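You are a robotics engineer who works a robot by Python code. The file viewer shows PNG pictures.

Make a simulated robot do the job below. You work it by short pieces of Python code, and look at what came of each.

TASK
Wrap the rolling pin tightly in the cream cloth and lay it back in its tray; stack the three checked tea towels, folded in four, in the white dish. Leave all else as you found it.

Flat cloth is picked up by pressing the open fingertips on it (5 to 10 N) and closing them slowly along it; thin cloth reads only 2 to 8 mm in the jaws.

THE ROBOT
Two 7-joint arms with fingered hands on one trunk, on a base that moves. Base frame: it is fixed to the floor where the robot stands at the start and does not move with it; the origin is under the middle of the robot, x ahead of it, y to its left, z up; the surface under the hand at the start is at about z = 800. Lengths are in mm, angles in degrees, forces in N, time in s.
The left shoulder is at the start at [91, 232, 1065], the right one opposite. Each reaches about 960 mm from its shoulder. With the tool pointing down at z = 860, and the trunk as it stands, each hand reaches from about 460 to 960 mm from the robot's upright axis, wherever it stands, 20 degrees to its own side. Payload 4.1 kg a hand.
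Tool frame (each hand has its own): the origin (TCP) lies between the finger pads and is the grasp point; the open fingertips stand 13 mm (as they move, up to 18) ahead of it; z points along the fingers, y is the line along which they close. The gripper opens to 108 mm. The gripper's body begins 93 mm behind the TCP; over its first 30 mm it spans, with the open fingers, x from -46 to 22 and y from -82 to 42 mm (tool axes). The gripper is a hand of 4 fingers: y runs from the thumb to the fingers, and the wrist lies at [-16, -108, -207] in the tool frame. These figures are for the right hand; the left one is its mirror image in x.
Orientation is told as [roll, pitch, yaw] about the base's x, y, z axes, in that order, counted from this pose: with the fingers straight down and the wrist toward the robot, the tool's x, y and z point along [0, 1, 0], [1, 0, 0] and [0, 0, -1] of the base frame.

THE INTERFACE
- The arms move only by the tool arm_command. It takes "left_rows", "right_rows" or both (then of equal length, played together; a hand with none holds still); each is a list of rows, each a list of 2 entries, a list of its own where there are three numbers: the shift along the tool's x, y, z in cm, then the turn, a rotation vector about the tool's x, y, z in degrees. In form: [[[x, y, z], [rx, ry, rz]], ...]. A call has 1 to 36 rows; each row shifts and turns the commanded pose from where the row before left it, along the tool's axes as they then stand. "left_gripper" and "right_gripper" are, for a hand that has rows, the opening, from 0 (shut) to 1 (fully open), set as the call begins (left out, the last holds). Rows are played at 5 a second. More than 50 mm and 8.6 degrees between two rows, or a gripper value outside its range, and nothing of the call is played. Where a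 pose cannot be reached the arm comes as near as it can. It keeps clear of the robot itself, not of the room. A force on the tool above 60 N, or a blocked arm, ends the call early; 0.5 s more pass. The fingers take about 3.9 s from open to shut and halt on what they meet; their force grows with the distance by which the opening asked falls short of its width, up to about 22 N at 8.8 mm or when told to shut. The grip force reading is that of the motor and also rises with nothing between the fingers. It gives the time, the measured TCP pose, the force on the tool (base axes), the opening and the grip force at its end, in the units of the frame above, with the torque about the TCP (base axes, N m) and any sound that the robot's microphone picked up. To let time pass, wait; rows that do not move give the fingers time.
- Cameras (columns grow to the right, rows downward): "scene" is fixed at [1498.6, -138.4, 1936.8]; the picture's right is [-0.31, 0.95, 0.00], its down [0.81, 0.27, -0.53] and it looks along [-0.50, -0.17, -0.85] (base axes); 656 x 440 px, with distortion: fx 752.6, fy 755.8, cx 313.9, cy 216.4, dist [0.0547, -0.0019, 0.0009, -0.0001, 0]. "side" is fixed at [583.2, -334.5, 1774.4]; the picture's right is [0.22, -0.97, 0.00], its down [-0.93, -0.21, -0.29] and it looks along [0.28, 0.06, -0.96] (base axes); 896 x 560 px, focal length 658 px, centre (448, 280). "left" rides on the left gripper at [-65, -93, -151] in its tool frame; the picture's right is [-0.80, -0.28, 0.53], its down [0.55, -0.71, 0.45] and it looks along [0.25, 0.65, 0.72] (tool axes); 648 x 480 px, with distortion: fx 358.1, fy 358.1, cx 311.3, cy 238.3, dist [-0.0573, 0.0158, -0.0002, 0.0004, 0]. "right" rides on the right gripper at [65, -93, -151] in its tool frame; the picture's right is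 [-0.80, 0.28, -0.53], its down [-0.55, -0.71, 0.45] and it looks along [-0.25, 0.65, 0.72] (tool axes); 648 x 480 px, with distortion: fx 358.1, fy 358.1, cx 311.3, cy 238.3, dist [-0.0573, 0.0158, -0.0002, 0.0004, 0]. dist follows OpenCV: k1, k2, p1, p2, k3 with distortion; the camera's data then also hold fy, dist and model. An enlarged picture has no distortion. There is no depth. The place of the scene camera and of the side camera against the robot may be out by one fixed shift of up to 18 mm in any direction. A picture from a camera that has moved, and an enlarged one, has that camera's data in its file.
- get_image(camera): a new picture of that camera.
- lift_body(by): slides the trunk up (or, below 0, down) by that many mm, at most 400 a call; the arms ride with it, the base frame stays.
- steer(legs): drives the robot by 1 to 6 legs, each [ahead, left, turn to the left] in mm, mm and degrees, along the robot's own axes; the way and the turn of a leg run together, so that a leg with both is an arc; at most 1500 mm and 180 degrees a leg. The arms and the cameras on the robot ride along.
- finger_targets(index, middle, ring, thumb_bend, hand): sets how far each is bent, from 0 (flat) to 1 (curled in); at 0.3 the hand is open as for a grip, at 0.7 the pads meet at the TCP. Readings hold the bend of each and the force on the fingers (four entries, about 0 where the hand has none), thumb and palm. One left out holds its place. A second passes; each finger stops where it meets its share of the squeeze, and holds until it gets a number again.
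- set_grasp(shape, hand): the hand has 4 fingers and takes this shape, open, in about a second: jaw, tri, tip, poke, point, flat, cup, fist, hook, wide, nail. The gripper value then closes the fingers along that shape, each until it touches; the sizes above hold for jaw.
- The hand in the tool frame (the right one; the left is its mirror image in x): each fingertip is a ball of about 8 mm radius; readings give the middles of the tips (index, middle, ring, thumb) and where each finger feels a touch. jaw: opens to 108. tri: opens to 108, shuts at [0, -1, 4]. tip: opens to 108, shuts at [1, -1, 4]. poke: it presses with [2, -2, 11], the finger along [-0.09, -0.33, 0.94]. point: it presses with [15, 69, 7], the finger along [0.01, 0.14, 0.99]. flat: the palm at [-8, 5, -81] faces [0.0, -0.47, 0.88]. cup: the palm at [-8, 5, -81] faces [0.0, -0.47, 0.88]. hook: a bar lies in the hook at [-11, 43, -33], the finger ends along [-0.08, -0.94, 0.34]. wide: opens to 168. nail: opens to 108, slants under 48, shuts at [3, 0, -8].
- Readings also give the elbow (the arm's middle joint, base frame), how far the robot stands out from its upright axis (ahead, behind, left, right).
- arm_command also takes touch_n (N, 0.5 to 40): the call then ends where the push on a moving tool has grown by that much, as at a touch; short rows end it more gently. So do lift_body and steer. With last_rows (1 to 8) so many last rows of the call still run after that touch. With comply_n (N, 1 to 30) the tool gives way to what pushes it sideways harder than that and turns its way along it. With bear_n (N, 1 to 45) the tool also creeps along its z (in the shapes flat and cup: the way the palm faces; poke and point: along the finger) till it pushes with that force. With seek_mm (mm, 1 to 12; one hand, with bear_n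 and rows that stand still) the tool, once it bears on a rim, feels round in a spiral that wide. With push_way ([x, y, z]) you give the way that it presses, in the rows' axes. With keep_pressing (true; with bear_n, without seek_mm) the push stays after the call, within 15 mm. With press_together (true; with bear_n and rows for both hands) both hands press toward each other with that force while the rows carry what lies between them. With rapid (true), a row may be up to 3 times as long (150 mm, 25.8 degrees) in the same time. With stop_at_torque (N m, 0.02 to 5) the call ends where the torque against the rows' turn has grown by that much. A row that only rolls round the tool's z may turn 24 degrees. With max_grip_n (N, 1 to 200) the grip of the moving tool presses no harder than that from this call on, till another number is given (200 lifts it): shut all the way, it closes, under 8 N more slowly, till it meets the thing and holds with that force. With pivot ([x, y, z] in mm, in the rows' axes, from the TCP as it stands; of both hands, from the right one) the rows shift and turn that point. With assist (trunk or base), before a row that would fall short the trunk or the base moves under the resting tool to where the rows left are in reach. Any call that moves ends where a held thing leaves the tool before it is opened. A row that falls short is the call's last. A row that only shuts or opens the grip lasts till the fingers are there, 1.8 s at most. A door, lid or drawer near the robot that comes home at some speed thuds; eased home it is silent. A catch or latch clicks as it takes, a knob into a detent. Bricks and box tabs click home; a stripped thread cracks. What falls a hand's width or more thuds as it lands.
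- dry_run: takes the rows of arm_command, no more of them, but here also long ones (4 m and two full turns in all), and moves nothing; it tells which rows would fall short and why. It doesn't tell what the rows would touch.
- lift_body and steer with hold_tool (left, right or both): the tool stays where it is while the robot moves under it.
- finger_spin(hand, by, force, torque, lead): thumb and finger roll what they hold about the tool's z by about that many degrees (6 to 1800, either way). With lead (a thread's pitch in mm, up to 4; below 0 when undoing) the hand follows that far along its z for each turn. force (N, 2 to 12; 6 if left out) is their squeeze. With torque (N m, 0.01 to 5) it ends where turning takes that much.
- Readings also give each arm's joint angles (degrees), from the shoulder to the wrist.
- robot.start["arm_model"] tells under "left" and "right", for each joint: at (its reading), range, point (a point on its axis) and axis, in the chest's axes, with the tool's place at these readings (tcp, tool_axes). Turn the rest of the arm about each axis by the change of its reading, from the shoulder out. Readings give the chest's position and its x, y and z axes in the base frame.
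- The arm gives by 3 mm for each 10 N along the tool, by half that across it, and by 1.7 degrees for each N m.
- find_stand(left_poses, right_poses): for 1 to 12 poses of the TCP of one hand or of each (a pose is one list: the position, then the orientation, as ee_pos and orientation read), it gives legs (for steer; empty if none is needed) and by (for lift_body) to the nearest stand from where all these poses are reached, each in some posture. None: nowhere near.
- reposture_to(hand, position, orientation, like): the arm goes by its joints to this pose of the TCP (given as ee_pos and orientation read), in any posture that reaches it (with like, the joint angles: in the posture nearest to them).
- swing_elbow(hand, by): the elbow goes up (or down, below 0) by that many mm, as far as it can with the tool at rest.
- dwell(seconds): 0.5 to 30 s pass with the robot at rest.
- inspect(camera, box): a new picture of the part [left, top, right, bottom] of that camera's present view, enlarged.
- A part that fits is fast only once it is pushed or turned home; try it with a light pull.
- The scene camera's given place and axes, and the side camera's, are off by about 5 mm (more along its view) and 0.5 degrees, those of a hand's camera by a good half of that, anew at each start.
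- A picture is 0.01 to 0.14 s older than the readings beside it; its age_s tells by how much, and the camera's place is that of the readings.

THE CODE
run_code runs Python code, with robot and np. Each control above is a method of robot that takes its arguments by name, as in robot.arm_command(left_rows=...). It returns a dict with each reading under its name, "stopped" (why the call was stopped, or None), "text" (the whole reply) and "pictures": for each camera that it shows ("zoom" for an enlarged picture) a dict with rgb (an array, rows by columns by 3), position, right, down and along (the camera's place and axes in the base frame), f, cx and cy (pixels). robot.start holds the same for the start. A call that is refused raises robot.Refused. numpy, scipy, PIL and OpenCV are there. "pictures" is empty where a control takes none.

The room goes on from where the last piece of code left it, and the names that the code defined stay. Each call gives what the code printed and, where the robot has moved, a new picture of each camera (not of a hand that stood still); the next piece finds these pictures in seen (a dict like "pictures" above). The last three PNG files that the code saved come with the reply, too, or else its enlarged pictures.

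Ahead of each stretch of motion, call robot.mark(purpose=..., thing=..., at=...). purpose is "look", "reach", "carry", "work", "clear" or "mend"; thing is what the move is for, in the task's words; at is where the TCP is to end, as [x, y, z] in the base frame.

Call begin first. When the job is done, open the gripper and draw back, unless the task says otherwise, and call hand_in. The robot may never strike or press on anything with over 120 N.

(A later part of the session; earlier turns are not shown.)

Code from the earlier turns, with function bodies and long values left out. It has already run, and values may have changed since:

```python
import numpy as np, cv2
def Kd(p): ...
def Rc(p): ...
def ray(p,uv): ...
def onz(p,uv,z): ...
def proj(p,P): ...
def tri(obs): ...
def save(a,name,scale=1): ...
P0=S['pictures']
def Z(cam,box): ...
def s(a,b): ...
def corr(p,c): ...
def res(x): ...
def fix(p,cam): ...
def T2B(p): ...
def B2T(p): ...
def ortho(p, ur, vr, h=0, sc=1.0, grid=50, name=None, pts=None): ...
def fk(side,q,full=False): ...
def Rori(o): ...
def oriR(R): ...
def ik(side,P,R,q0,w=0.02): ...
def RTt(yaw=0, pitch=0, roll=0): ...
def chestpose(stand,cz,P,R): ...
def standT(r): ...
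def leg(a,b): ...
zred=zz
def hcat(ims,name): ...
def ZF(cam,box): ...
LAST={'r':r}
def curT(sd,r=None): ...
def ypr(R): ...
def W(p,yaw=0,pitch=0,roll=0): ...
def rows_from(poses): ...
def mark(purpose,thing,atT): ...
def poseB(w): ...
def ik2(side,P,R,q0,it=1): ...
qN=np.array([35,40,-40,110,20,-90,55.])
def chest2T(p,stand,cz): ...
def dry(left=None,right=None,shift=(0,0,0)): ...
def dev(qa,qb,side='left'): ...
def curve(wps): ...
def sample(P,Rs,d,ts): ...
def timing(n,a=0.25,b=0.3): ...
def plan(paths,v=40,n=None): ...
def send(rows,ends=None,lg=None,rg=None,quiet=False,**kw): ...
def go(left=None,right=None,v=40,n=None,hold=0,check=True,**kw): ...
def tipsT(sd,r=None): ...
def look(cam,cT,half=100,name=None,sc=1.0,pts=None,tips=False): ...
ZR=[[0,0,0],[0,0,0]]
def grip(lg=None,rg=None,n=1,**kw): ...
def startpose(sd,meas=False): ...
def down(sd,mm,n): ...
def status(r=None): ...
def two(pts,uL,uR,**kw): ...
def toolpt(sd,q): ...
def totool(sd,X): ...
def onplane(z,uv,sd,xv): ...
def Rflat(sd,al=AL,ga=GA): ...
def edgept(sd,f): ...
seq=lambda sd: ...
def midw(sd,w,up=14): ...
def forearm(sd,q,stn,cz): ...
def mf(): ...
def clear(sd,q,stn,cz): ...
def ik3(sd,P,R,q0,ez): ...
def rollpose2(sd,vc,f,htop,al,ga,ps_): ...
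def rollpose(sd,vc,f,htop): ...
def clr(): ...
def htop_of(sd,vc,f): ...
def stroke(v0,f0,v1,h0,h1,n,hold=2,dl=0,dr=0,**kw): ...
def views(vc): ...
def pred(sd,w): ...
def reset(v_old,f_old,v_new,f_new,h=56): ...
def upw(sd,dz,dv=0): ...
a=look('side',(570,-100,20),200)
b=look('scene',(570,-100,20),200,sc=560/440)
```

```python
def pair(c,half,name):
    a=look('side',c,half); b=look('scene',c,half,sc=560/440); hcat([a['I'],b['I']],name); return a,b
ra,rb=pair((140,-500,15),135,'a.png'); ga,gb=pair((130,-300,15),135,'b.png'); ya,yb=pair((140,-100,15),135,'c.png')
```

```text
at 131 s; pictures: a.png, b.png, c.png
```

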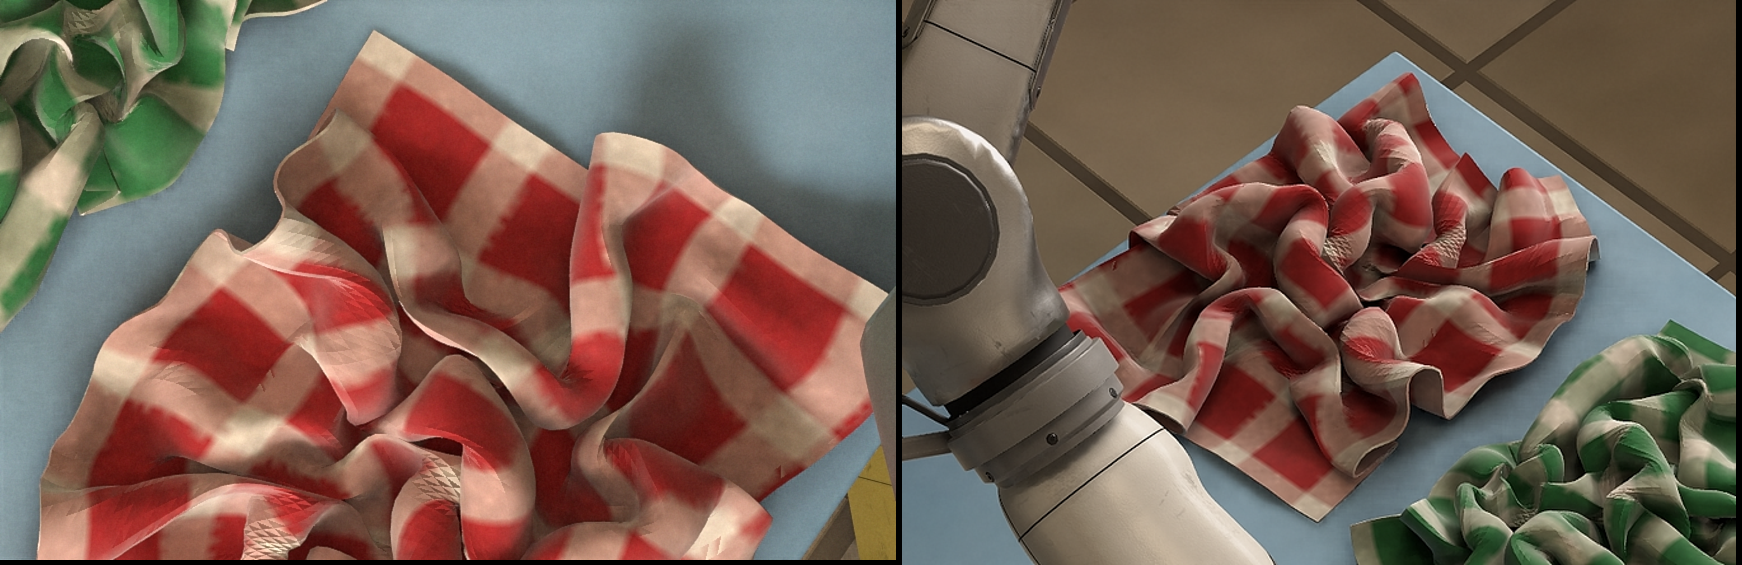

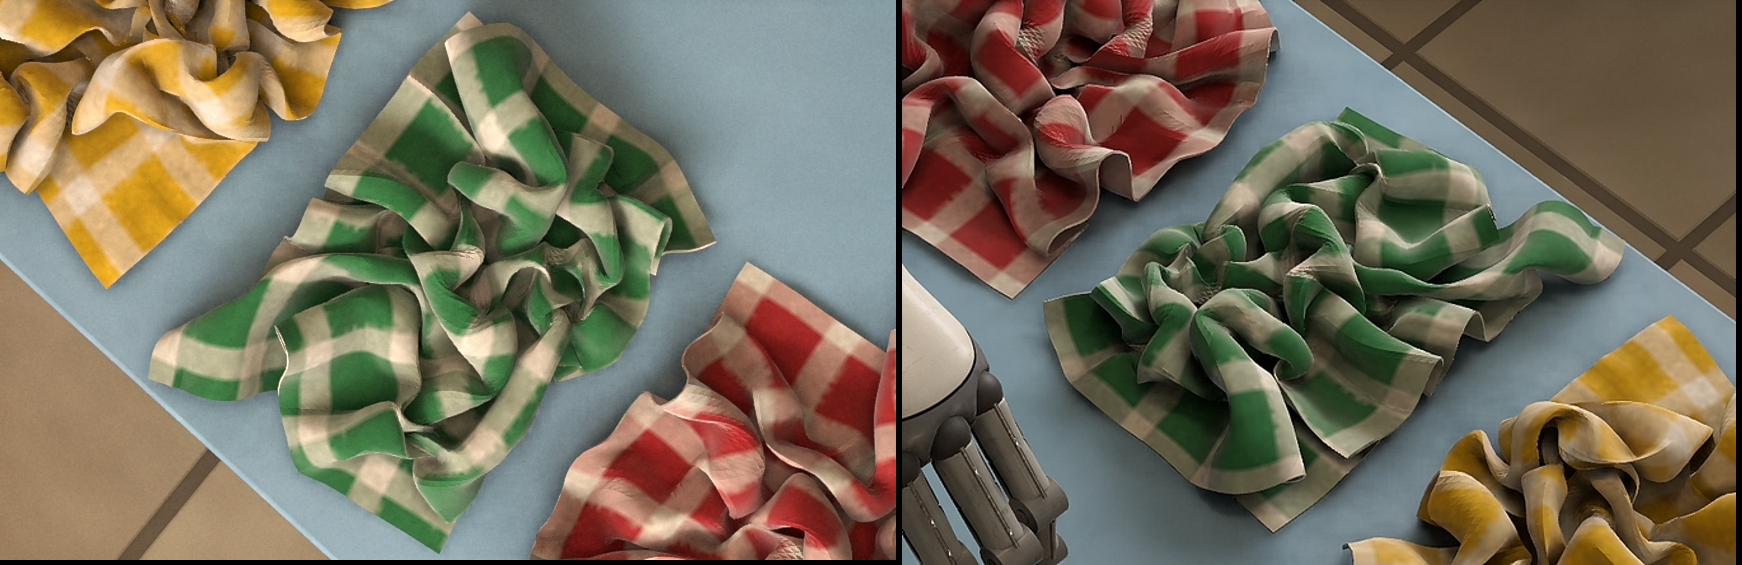

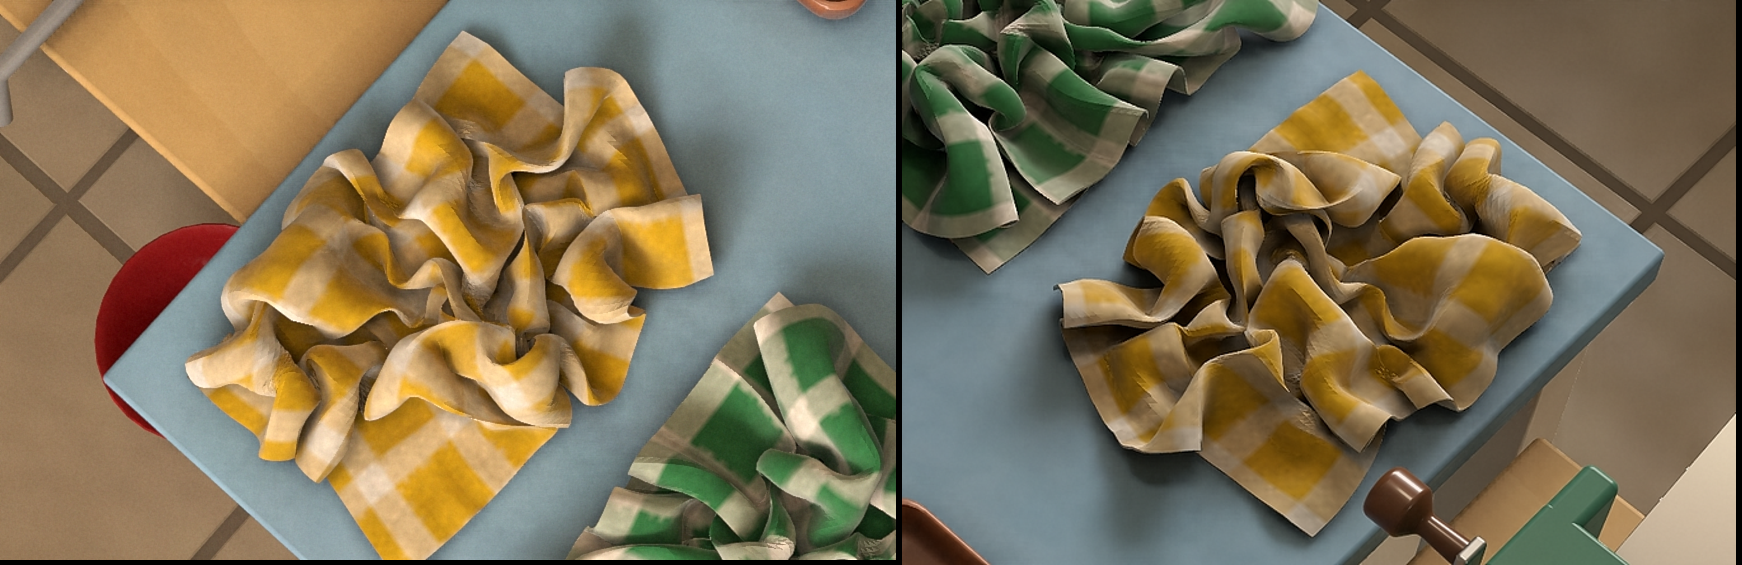

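```python
def test(stand,cz,items):
    print('stand',stand,'cz',cz)
    for sd,P,o in items:
        best=None
        for q0 in (qN,np.array([60,65,-80,110,35,-60,80.]),np.array([20,15,-40,110,-20,-80,20.])):
            p_,R_=chestpose(stand,cz,P,RTt(*o)); q_,e_,m_=ik2(sd,p_,R_,q0)
            if best is None or (round(e_),-m_)<(round(best[1]),-best[2]): best=(q_,e_,m_)
        q_,e_,m_=best
        print('  ',sd,P,o,q_.round(0),'err',round(e_),'margin',round(m_),'elbow',forearm(sd,q_,stand,cz)[0].round(0))
A=[('left',(20,-470,12),(0,0)),('right',(222,-440,12),(0,0)),('left',(21,-160,12),(0,0)),('right',(228,-170,12),(0,0)),('left',(100,-400,340),(0,20)),('right',(480,-400,340),(0,20)),
('left',(330,-220,320),(0,15)),('right',(715,-220,320),(0,15)),('left',(330,-430,140),(0,10)),('right',(715,-430,140),(0,10)),('left',(330,-260,18),(0,0)),('right',(715,-260,18),(0,0))]
test((300,-1010,90),1260,A)
C=[('left',(520,-375,13),(75,0)),('right',(520,-260,13),(105,0)),('left',(520,-375,250),(75,0)),('right',(520,-260,250),(105,0)),('left',(864,-290,270),(-15,10)),('right',(980,-290,270),(15,10)),('left',(864,-490,50),(-15,15)),('right',(980,-490,50),(15,15))]
test((820,-1010,90),1260,C); test((820,-1010,115),1260,C)
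C2=[('left',(520,-260,13),(-105,0)),('right',(520,-375,13),(-75,0)),('left',(520,-260,250),(-105,0)),('right',(520,-375,250),(-75,0))]
test((300,-1010,90),1260,C2); test((300,-1010,65),1260,C2)
```

```text
stand (300, -1010, 90) cz 1260
   left (20, -470, 12) (0, 0) [  9.  45. -37. 120.  12. -71.  53.] err 0 margin 24 elbow [-194. -852.  182.]
   right (222, -440, 12) (0, 0) [ 55.  17. -86.  98.  17. -85.  99.] err 0 margin 30 elbow [ 572. -604.  252.]
   left (21, -160, 12) (0, 0) [ 58.  32. -68.  50.  48. -40.  42.] err 0 margin 48 elbow [ -62. -592.  309.]
   right (228, -170, 12) (0, 0) [  78.   -7. -128.   21.   89.  -32.   70.] err 14 margin 16 elbow [ 385. -588.  340.]
   left (100, -400, 340) (0, 20) [ 58.  66. -57. 139.  28. -87.  83.] err 0 margin 5 elbow [-233. -676.  426.]
   right (480, -400, 340) (0, 20) [ 62.  64. -61. 139.  27. -88.  86.] err 0 margin 5 elbow [ 819. -662.  434.]
   left (330, -220, 320) (0, 15) [ 87.  30. -81.  88.  39. -73.  87.] err 0 margin 42 elbow [  10. -535.  484.]
   right (715, -220, 320) (0, 15) [ 48.  60. -30.  93.  46. -63.  35.] err 0 margin 51 elbow [ 824. -685.  372.]
   left (330, -430, 140) (0, 10) [ 69.  29. -90. 118.  20. -93. 108.] err 0 margin 22 elbow [ -25. -561.  356.]
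   right (715, -430, 140) (0, 10) [ 28.  87. -61. 122.  15. -40.  83.] err 0 margin 22 elbow [ 910. -837.  441.]
   left (330, -260, 18) (0, 0) [ 61.  15. -78.  67.  28. -62.  79.] err 0 margin 38 elbow [  54. -579.  289.]
   right (715, -260, 18) (0, 0) [ 46.  56. -66.  76.  46. -38.  47.] err 0 margin 68 elbow [ 807. -685.  331.]
stand (820, -1010, 90) cz 1260
   left (520, -375, 13) (75, 0) [ 58.  47. -86.  97.  46. -96. 145.] err 0 margin 19 elbow [ 373. -621.  343.]
   right (520, -260, 13) (105, 0) [ 75. -15. -59.  21.  91. -44. -69.] err 93 margin 8 elbow [ 855. -612.  348.]
   left (520, -375, 250) (75, 0) [  98.   60. -106.  115.   77.  -93.  148.] err 0 margin 22 elbow [ 370. -615.  587.]
   right (520, -260, 250) (105, 0) [ 94. -11. -45.  21.  91. -64. -62.] err 61 margin 12 elbow [ 847. -590.  466.]
   left (864, -290, 270) (-15, 10) [ 81.  34. -79. 101.  39. -69.  80.] err 0 margin 43 elbow [ 491. -543.  452.]
   right (980, -290, 270) (15, 10) [ 57.  51. -52. 111.  40. -70.  54.] err 0 margin 33 elbow [1290. -632.  370.]
   left (864, -490, 50) (-15, 15) [ 17.  11. -59. 112. -20. -77.  52.] err 0 margin 32 elbow [ 540. -801.  100.]
   right (980, -490, 50) (15, 15) [ 23.  53. -67. 126. -10. -61.  76.] err 0 margin 18 elbow [1337. -790.  237.]
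stand (820, -1010, 115) cz 1260
   left (520, -375, 13) (75, 0) [ 67.  11. -87.  67.  42. -91. 128.] err 0 margin 24 elbow [ 445. -697.  314.]
   right (520, -260, 13) (105, 0) [ 69.   9. -46.  21.  91. -59. -71.] err 20 margin 19 elbow [ 803. -519.  343.]
   left (520, -375, 250) (75, 0) [ 104.   23. -103.   88.   80.  -88.  135.] err 0 margin 27 elbow [ 425. -678.  572.]
   right (520, -260, 250) (105, 0) [ 80.  23. -48.  44.  95. -75. -49.] err 0 margin 40 elbow [ 852. -470.  439.]
   left (864, -290, 270) (-15, 10) [ 95.   1. -84.  72.  49. -53.  68.] err 0 margin 24 elbow [ 546. -639.  473.]
   right (980, -290, 270) (15, 10) [ 14.  82. -18. 128.  41. -65.  63.] err 0 margin 16 elbow [1312. -616.  413.]
   left (864, -490, 50) (-15, 15) [ 49.   3. -89.  97.  -3. -70.  76.] err 0 margin 26 elbow [ 492. -759.  204.]
   right (980, -490, 50) (15, 15) [ -9.  76. -52. 134. -27. -61. 102.] err 0 margin 10 elbow [1343. -705.  341.]
stand (300, -1010, 90) cz 1260
   left (520, -260, 13) (-105, 0) [ 74. -10. -55.  21.  91. -52. -75.] err 67 margin 13 elbow [ 233. -595.  347.]
   right (520, -375, 13) (-75, 0) [ 64.  39. -91.  95.  52. -98. 153.] err 0 margin 17 elbow [ 688. -587.  351.]
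   left (520, -260, 250) (-105, 0) [ 92.  -6. -42.  21.  91. -73. -66.] err 36 margin 17 elbow [ 240. -573.  468.]
   right (520, -375, 250) (-75, 0) [ 102.   50. -107.  112.   83.  -93.  155.] err 0 margin 17 elbow [ 685. -584.  600.]
stand (300, -1010, 65) cz 1260
   left (520, -260, 13) (-105, 0) [ 62.  18. -44.  36.  89. -66. -68.] err 0 margin 34 elbow [ 241. -494.  315.]
   right (520, -375, 13) (-75, 0) [ 71.   3. -92.  64.  47. -93. 133.] err 0 margin 22 elbow [ 619. -677.  323.]
   left (520, -260, 250) (-105, 0) [ 74.  37. -51.  65.  99. -74. -43.] err 0 margin 41 elbow [ 165. -446.  425.]
   right (520, -375, 250) (-75, 0) [ 108.   15. -104.   85.   86.  -88.  140.] err 0 margin 27 elbow [ 631. -659.  582.]
at 131 s; pictures: none, as the robot has not moved
```

```python
mark('reach','red tea towel',(222,-440,12))
r=robot.lift_body(by=70); LAST['r']=r
r=robot.steer(legs=[leg(standT(r),(300,-1020,90))]); LAST['r']=r; status()
```

```text
t 134.4 stopped None stand [  295.  -1020.3    90. ] cz 1273.7
left [ 166.1 -275.2  210.1] [ 0.3 11.8  0.1] F [1.6 0.4 0.1] Tq(tool,Ncm) [ -1.4  32.5 -15.7] w 58.2 g 0.0 ff [0.1, 0.0, 0.0, 0.1, 0.0, 0.0] q [  87.   50. -105.  105.   30.  -57.  105.]
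    tips [[-9.4, 35.9, 3.6], [9.4, 36.3, 3.9], [27.7, 36.8, 0.5], [4.4, -37.4, 2.5]] touch None
right [ 386.6 -274.4  209.3] [ 0.3 12.4 -0. ] F [-0.   0.1  0.2] Tq(tool,Ncm) [ 4.5  3.7 -6.4] w 58.5 g 0.1 ff [0.0, 0.1, 0.0, 0.1, 0.0, 0.0] q [ 59.  39. -64. 102.  21. -76.  76.]
    tips [[8.3, 37.0, 5.3], [-8.7, 36.6, 3.6], [-26.8, 36.5, -0.8], [-5.1, -36.6, 2.3]] touch None
at 134 s; pictures: scene, right, left, side
```

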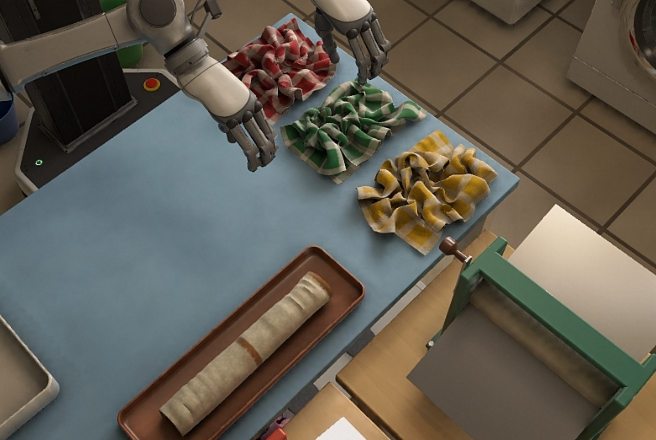

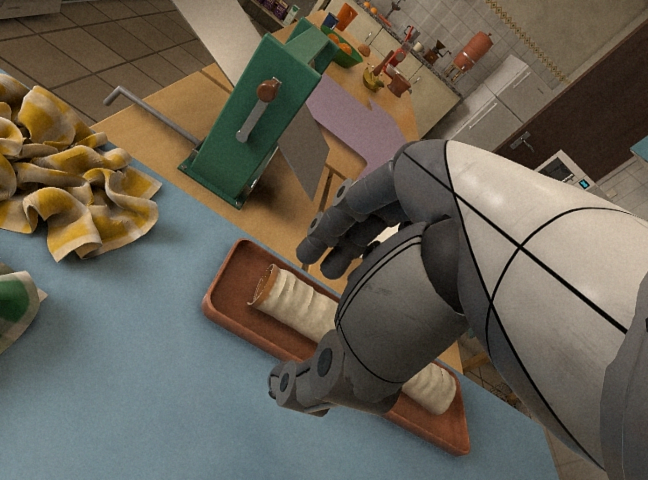

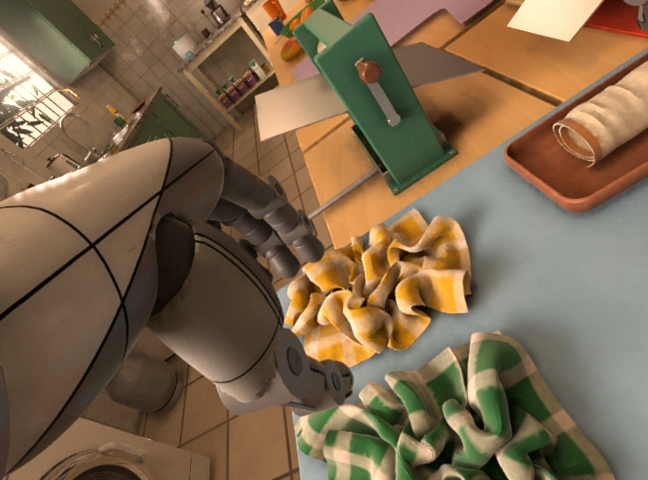

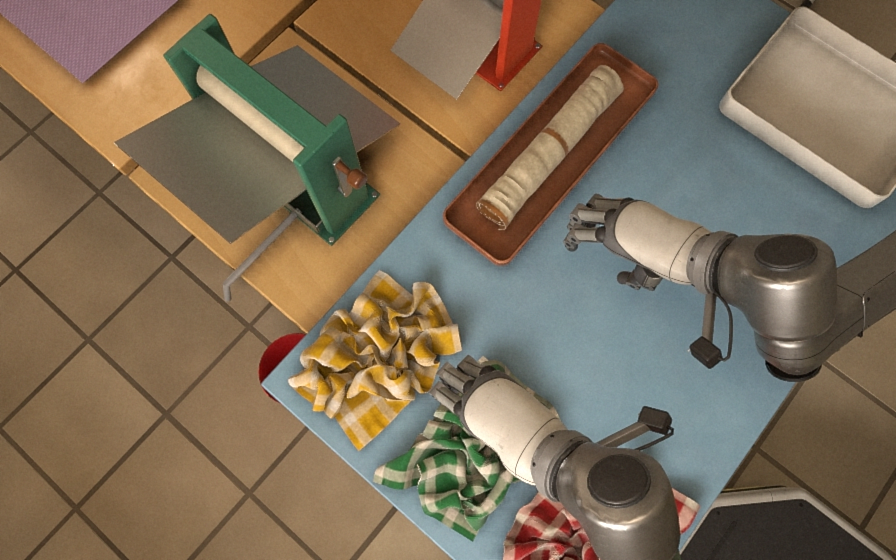

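```python
def T3(obs):
    X,e=tri(obs); return B2T(X).round(1),e
def sb(x,y): return (np.array([x-902,y])+0.5)/(560/440)-0.5
z_=lambda x,y:(np.array([x,y])+0.5)/1.6-0.5
print('corner',T3([(P0['right'],(196,435)),(zred,z_(38,433)),(rb,sb(1563,177))]))
print('foldtip',T3([(P0['right'],(184,355)),(zred,z_(263,128)),(rb,sb(1598,240))]))
print('C1',T3([(zred,z_(792,77)),(rb,sb(1319,521)),(ra,(375,30))]))
print('loop',T3([(zred,z_(213,402)),(rb,sb(1466,153))]))
hcat([ortho(zred,(-20,290),(-610,-370),h=5,sc=2.4,grid=20),ortho(rb,(-20,290),(-610,-370),h=5,sc=2.4,grid=20),ortho(P0['right'],(-20,290),(-610,-370),h=5,sc=2.4,grid=20)],'a.png')
z=look('scene',(40,-460,15),70,name='b.png',sc=1.5)
```

```text
corner (array([   4. , -474.1,    4.1]), [1.0, 0.8, 0.3])
foldtip (array([  39.1, -415.8,   26.1]), [17.6, 18.7, 3.1])
C1 (array([ 231.1, -406.5,   -0.5]), [1.2, 0.6, 1.1])
loop (array([  46.3, -487.5,   42.8]), [7.4, 7.4])
at 134 s; pictures: a.png, b.png
```

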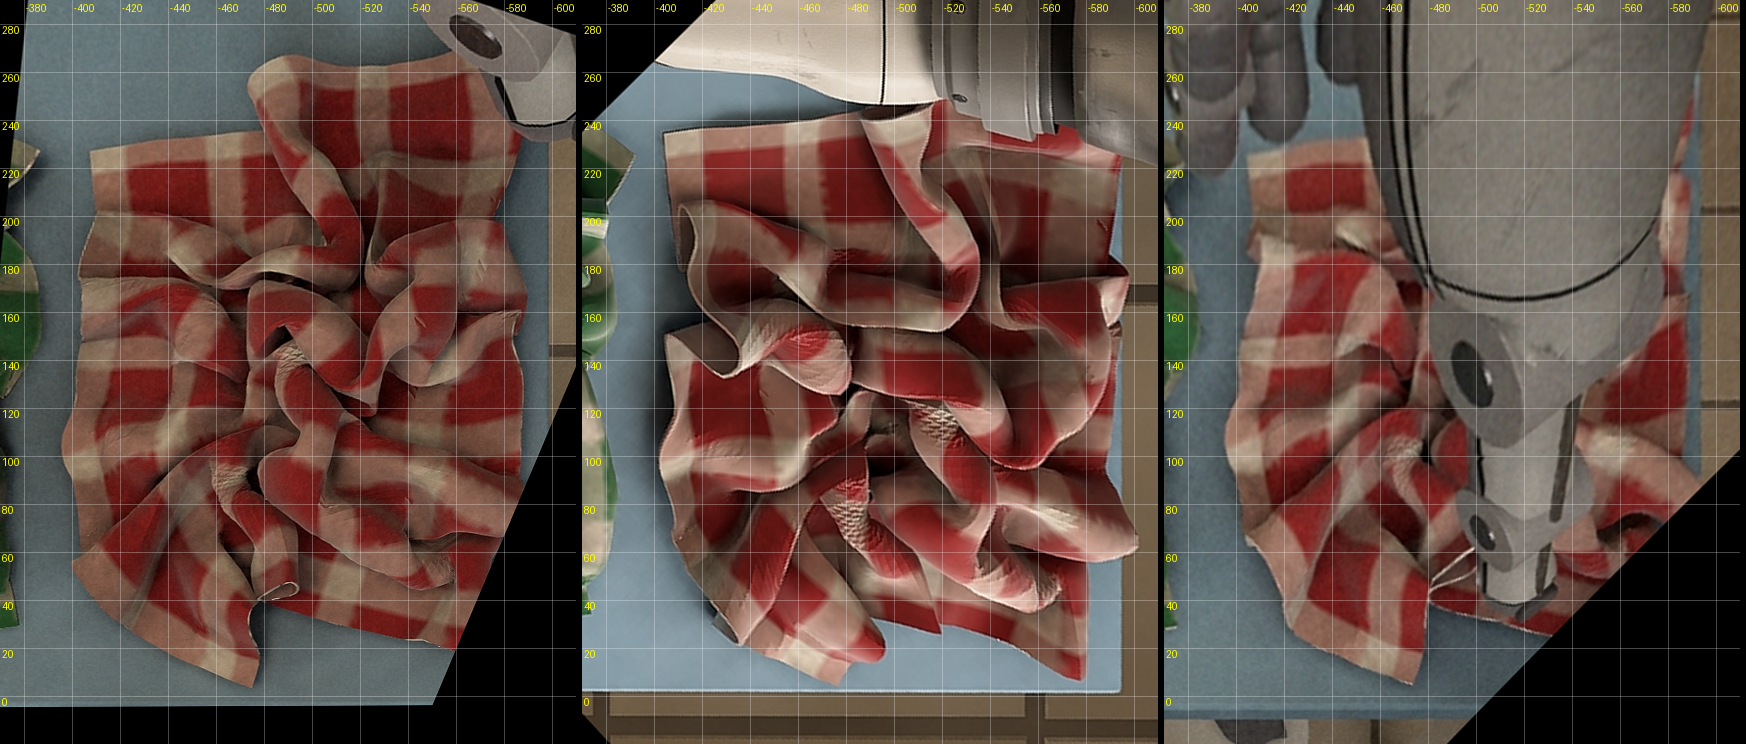

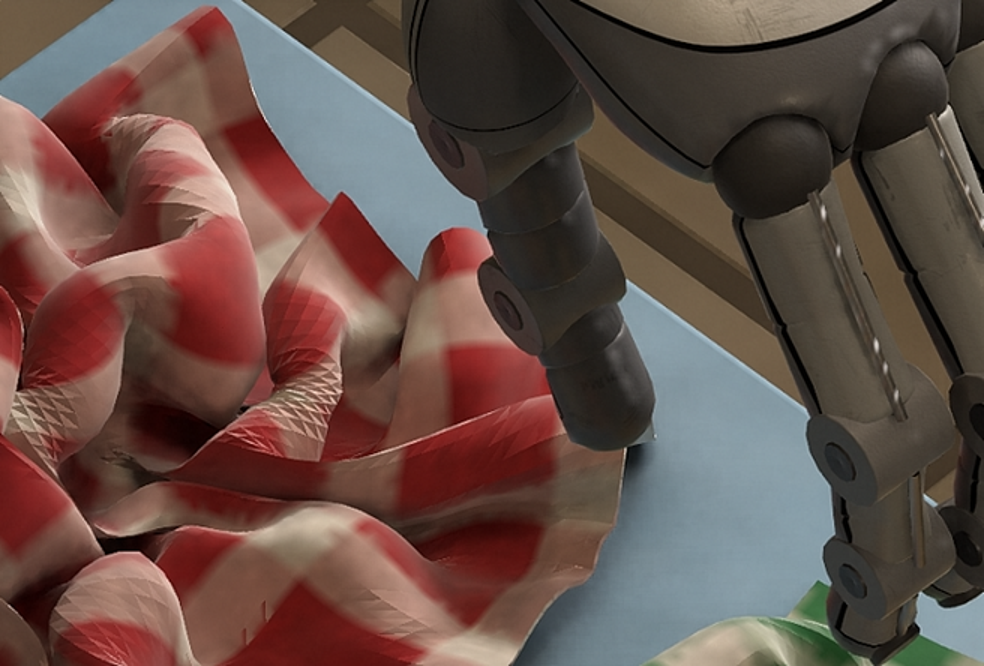

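```python
wl=W((26,-462,85),42,0); wr=W((224,-441,70),-3,1)
r=go(left=[W((70,-400,160),22,8),wl],right=[W((280,-390,150),0,8),wr],lg=0.3,rg=0.47,v=40)
za=look('left',(30,-465,10),75,sc=1.4,pts=[(4,-474,3)]); zb=look('right',(215,-440,5),75,sc=1.4,pts=[(231,-406,1)]); hcat([za['I'],zb['I']],'a.png')
hcat([ortho(za,(-20,110),(-530,-390),h=8,sc=5,grid=10),ortho(zb,(150,280),(-510,-370),h=2,sc=5,grid=10)],'b.png')
```

```text
t 137.5 stopped None stand [  295.  -1020.3    90. ] cz 1276.4
left [  27.  -461.4   84.8] [41.9 -0.1  0.1] F [ 1.4 -1.   1.1] Tq(tool,Ncm) [ -9.8   9.7 -35. ] w 33.5 g 0.1 ff [0.0, 0.1, 0.1, 0.0, 0.0, 0.0] q [  71.   60. -107.  126.   33.  -85.  140.]
    tips [[-9.1, 23.7, 4.5], [9.4, 22.9, 3.7], [27.4, 24.5, 0.1], [0.9, -24.3, 3.3]] touch None
right [ 224. -441.   70.] [-3.2  1.  -0.2] F [ 0.3  0.9 -0.1] Tq(tool,Ncm) [ 18.   17.7 -20.8] w 51.0 g 0.1 ff [0.0, 0.0, 0.1, 0.0, 0.1, 0.0] q [ 51.  16. -76. 101.  14. -94.  92.]
    tips [[8.0, 33.0, 4.5], [-9.5, 32.2, 4.4], [-26.8, 33.5, 0.1], [-3.3, -32.9, 2.4]] touch None
at 138 s; pictures: scene, right, left, side, a.png, b.png
```

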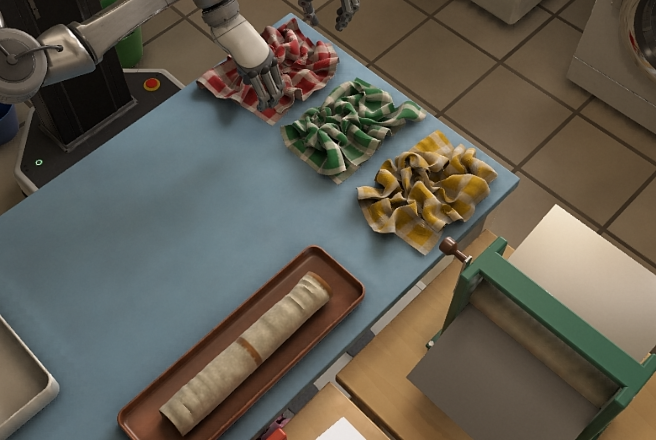

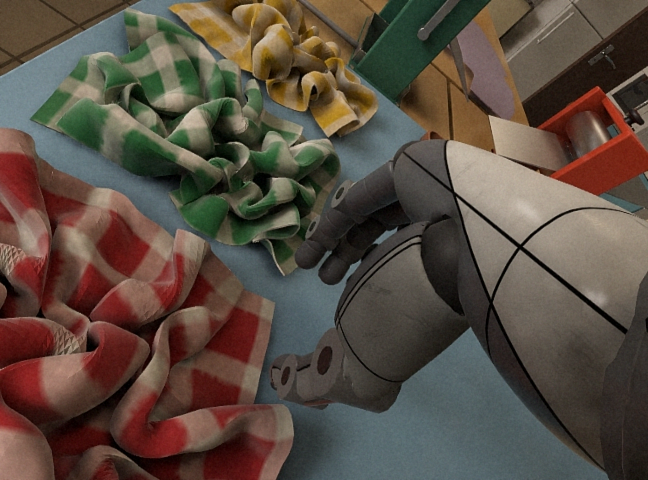

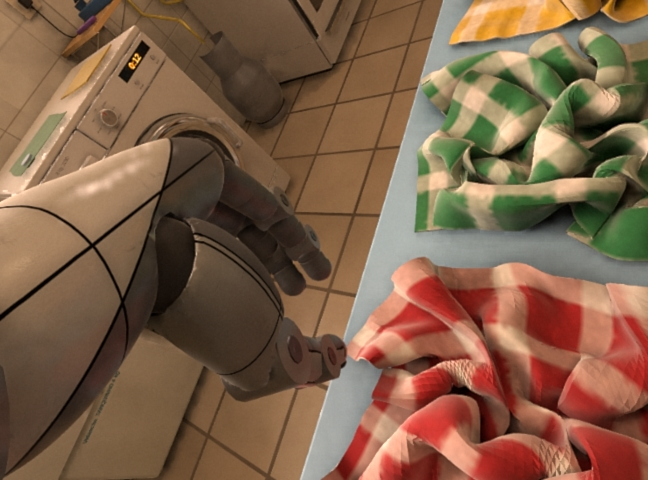

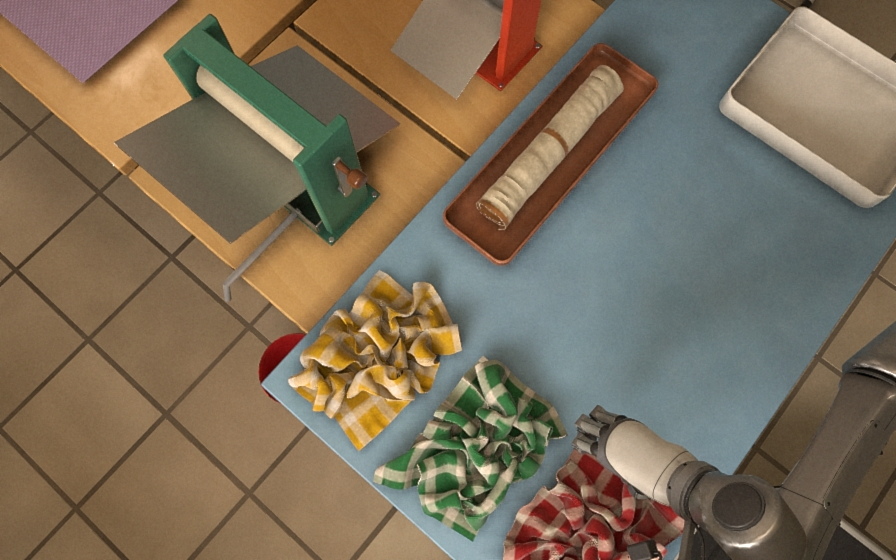

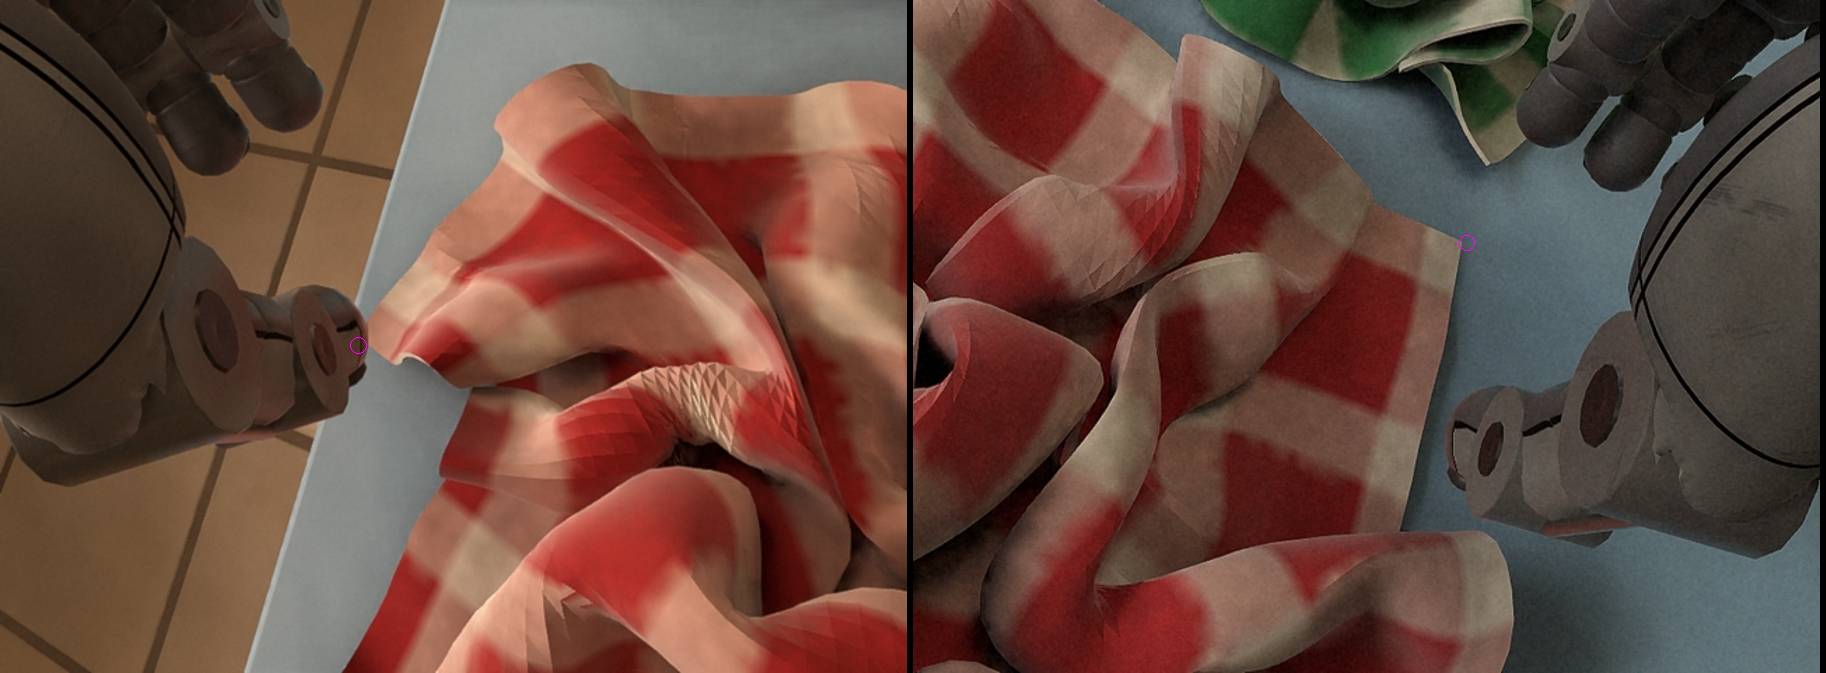

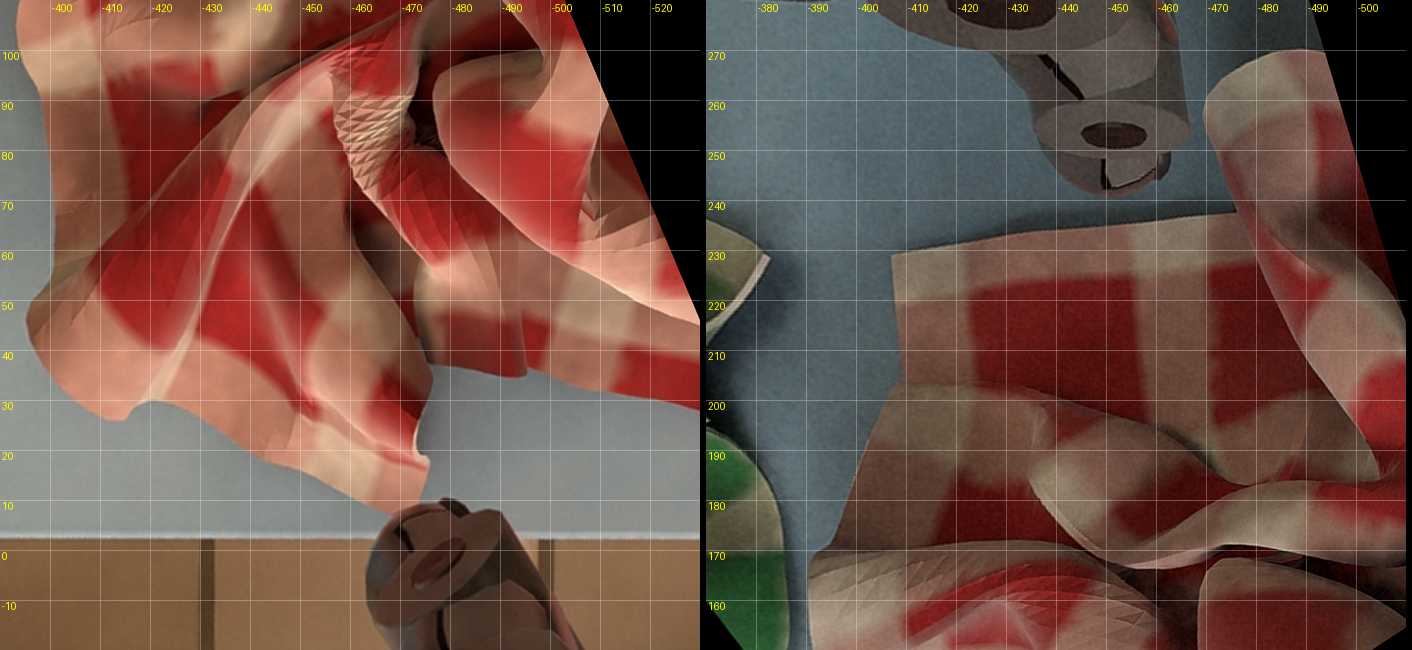

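```python
r=go(left=[W((26,-454,45),43,0),W((28,-455,18),43,1)],right=[W((223,-440,40),0,1),W((223,-441,17),0,1.5)],lg=0.22,rg=0.46,v=16,hold=1,quiet=True)
r=send({'left':[ZR]*6,'right':[ZR]*6},bear_n=8)
za=look('left',curT('left')[0],55,sc=1.3); zb=look('right',curT('right')[0],55,sc=1.3); hcat([za['I'],zb['I']],'a.png')
```

```text
t 140.7 stopped None stand [  295.1 -1020.2    90. ] cz 1273.6
left [  29. -455.   14.] [43.  1.  0.] F [ 0.3 -0.8  6.7] Tq(tool,Ncm) [12.6 14.3 -9.8] w 23.8 g 0.2 ff [0.0, 0.0, 0.0, 0.1, 0.0, 0.1] q [  65.   53. -109.  116.   28.  -82.  143.]
    tips [[-9.2, 20.0, 3.8], [9.7, 20.0, 5.4], [27.5, 20.1, -0.6], [0.9, -20.4, 3.2]] touch None
right [ 222.9 -441.    12.8] [0.2 1.2 0.4] F [2.3 0.3 9.5] Tq(tool,Ncm) [ 34.6  15.8 -24.4] w 50.2 g 0.2 ff [0.1, 0.0, 0.0, 0.0, 0.1, 0.1] q [ 48.  16. -79.  95.  10. -84.  91.]
    tips [[8.0, 33.0, 4.5], [-9.5, 32.2, 4.4], [-27.5, 33.2, 0.7], [-3.3, -32.9, 2.4]] touch None
at 141 s; pictures: scene, right, left, side, a.png
```

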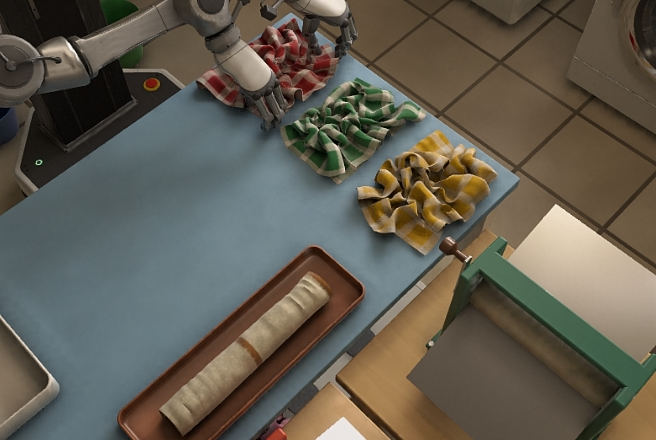

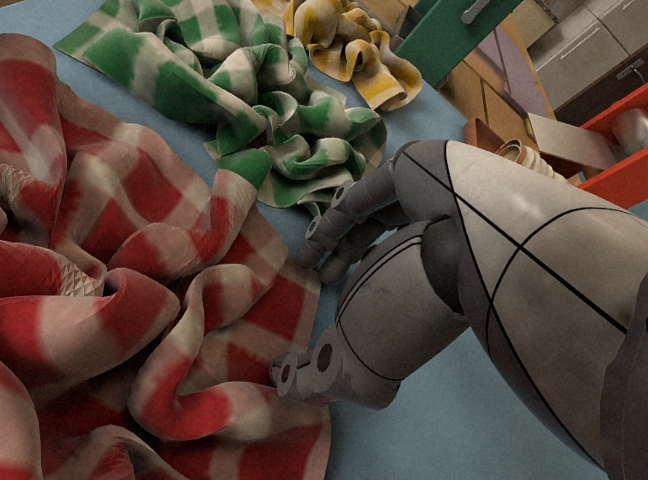

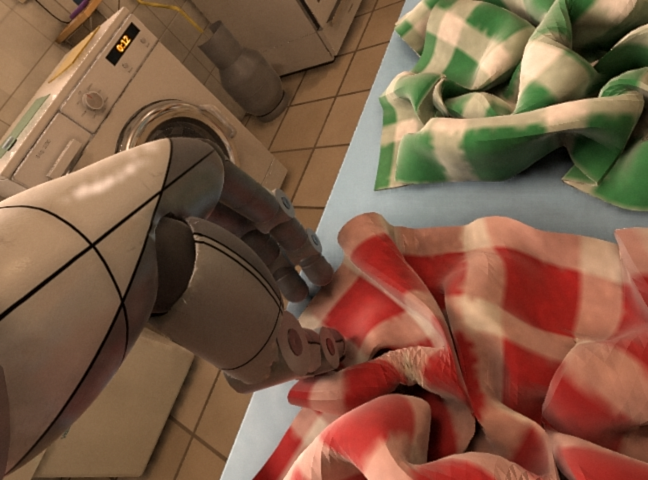

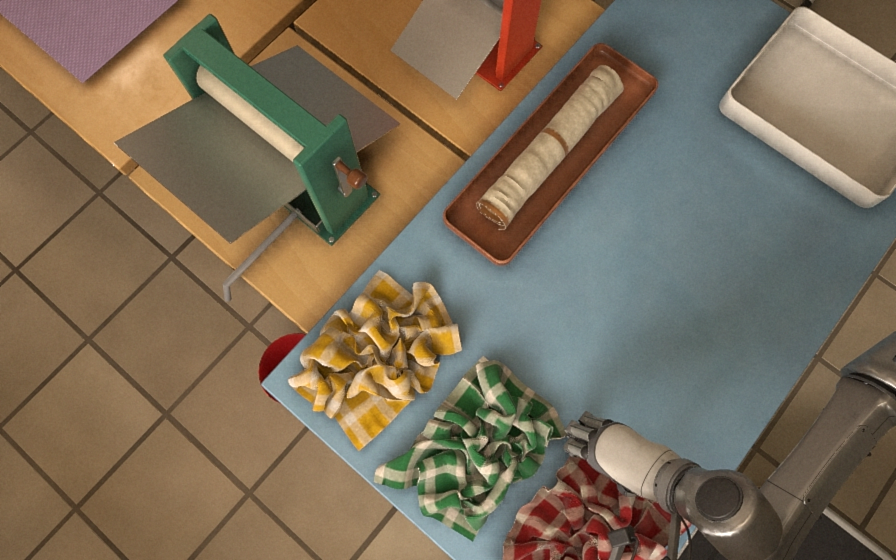

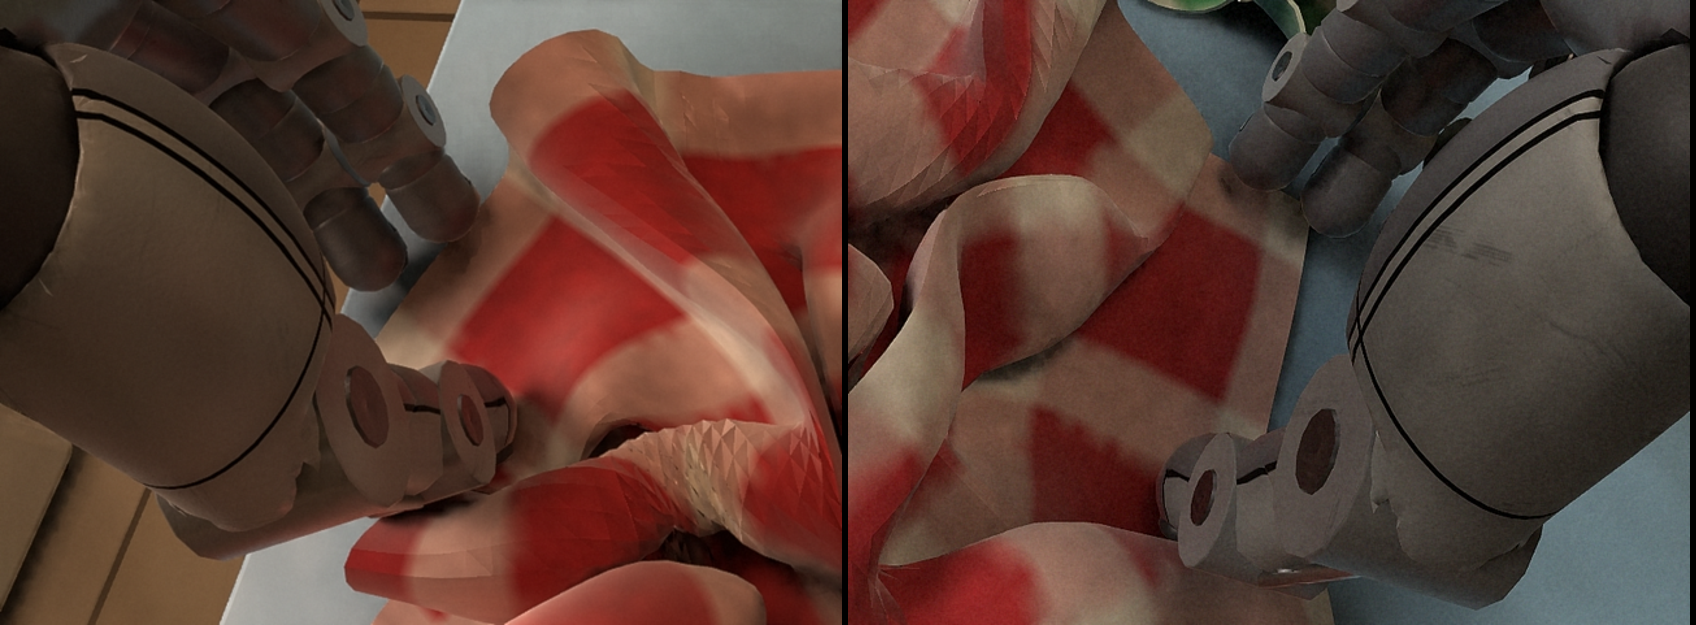

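```python
r=send({'left':[[[0,0.05,0.02],[0,0,0]]]*6+[ZR],'right':[[[0,0.1,0.03],[0,0,0]]]*6+[ZR]},lg=0.13,rg=0.17,bear_n=9)
za=look('left',curT('left')[0],50,sc=1.3); zb=look('right',curT('right')[0],50,sc=1.3); hcat([za['I'],zb['I']],'a.png')
```

```text
t 142.6 stopped stopped in row 7 (right hand): the held thing left the tool; the commanded pose is now the measured one stand [  295.  -1020.1    90. ] cz 1273.4
left [  27.2 -452.5   12.4] [43.   0.8 -0.1] F [0.7 0.8 2.2] Tq(tool,Ncm) [ -6.2  14.2 -26.8] w 10.8 g 5.5 ff [0.1, 0.1, 0.1, 0.1, 0.0, 0.1] q [  65.   54. -109.  116.   28.  -82.  142.]
    tips [[-8.0, 11.1, 2.9], [10.3, 12.4, 4.4], [27.1, 8.5, 0.1], [-1.4, -7.1, 1.0]] touch None
right [ 222.3 -434.6   11.9] [0.1 1.7 0.5] F [-0.3  0.8  6.1] Tq(tool,Ncm) [ 4.5 11.2 -0.6] w 18.5 g 0.0 ff [0.1, 0.1, 0.0, 0.0, 0.0, 0.0] q [ 48.  16. -79.  94.  10. -84.  91.]
    tips [[9.3, 17.9, 3.6], [-9.8, 17.0, 4.3], [-27.7, 17.3, 1.1], [-0.3, -14.0, 1.7]] touch None
at 143 s; pictures: scene, right, left, side, a.png
```

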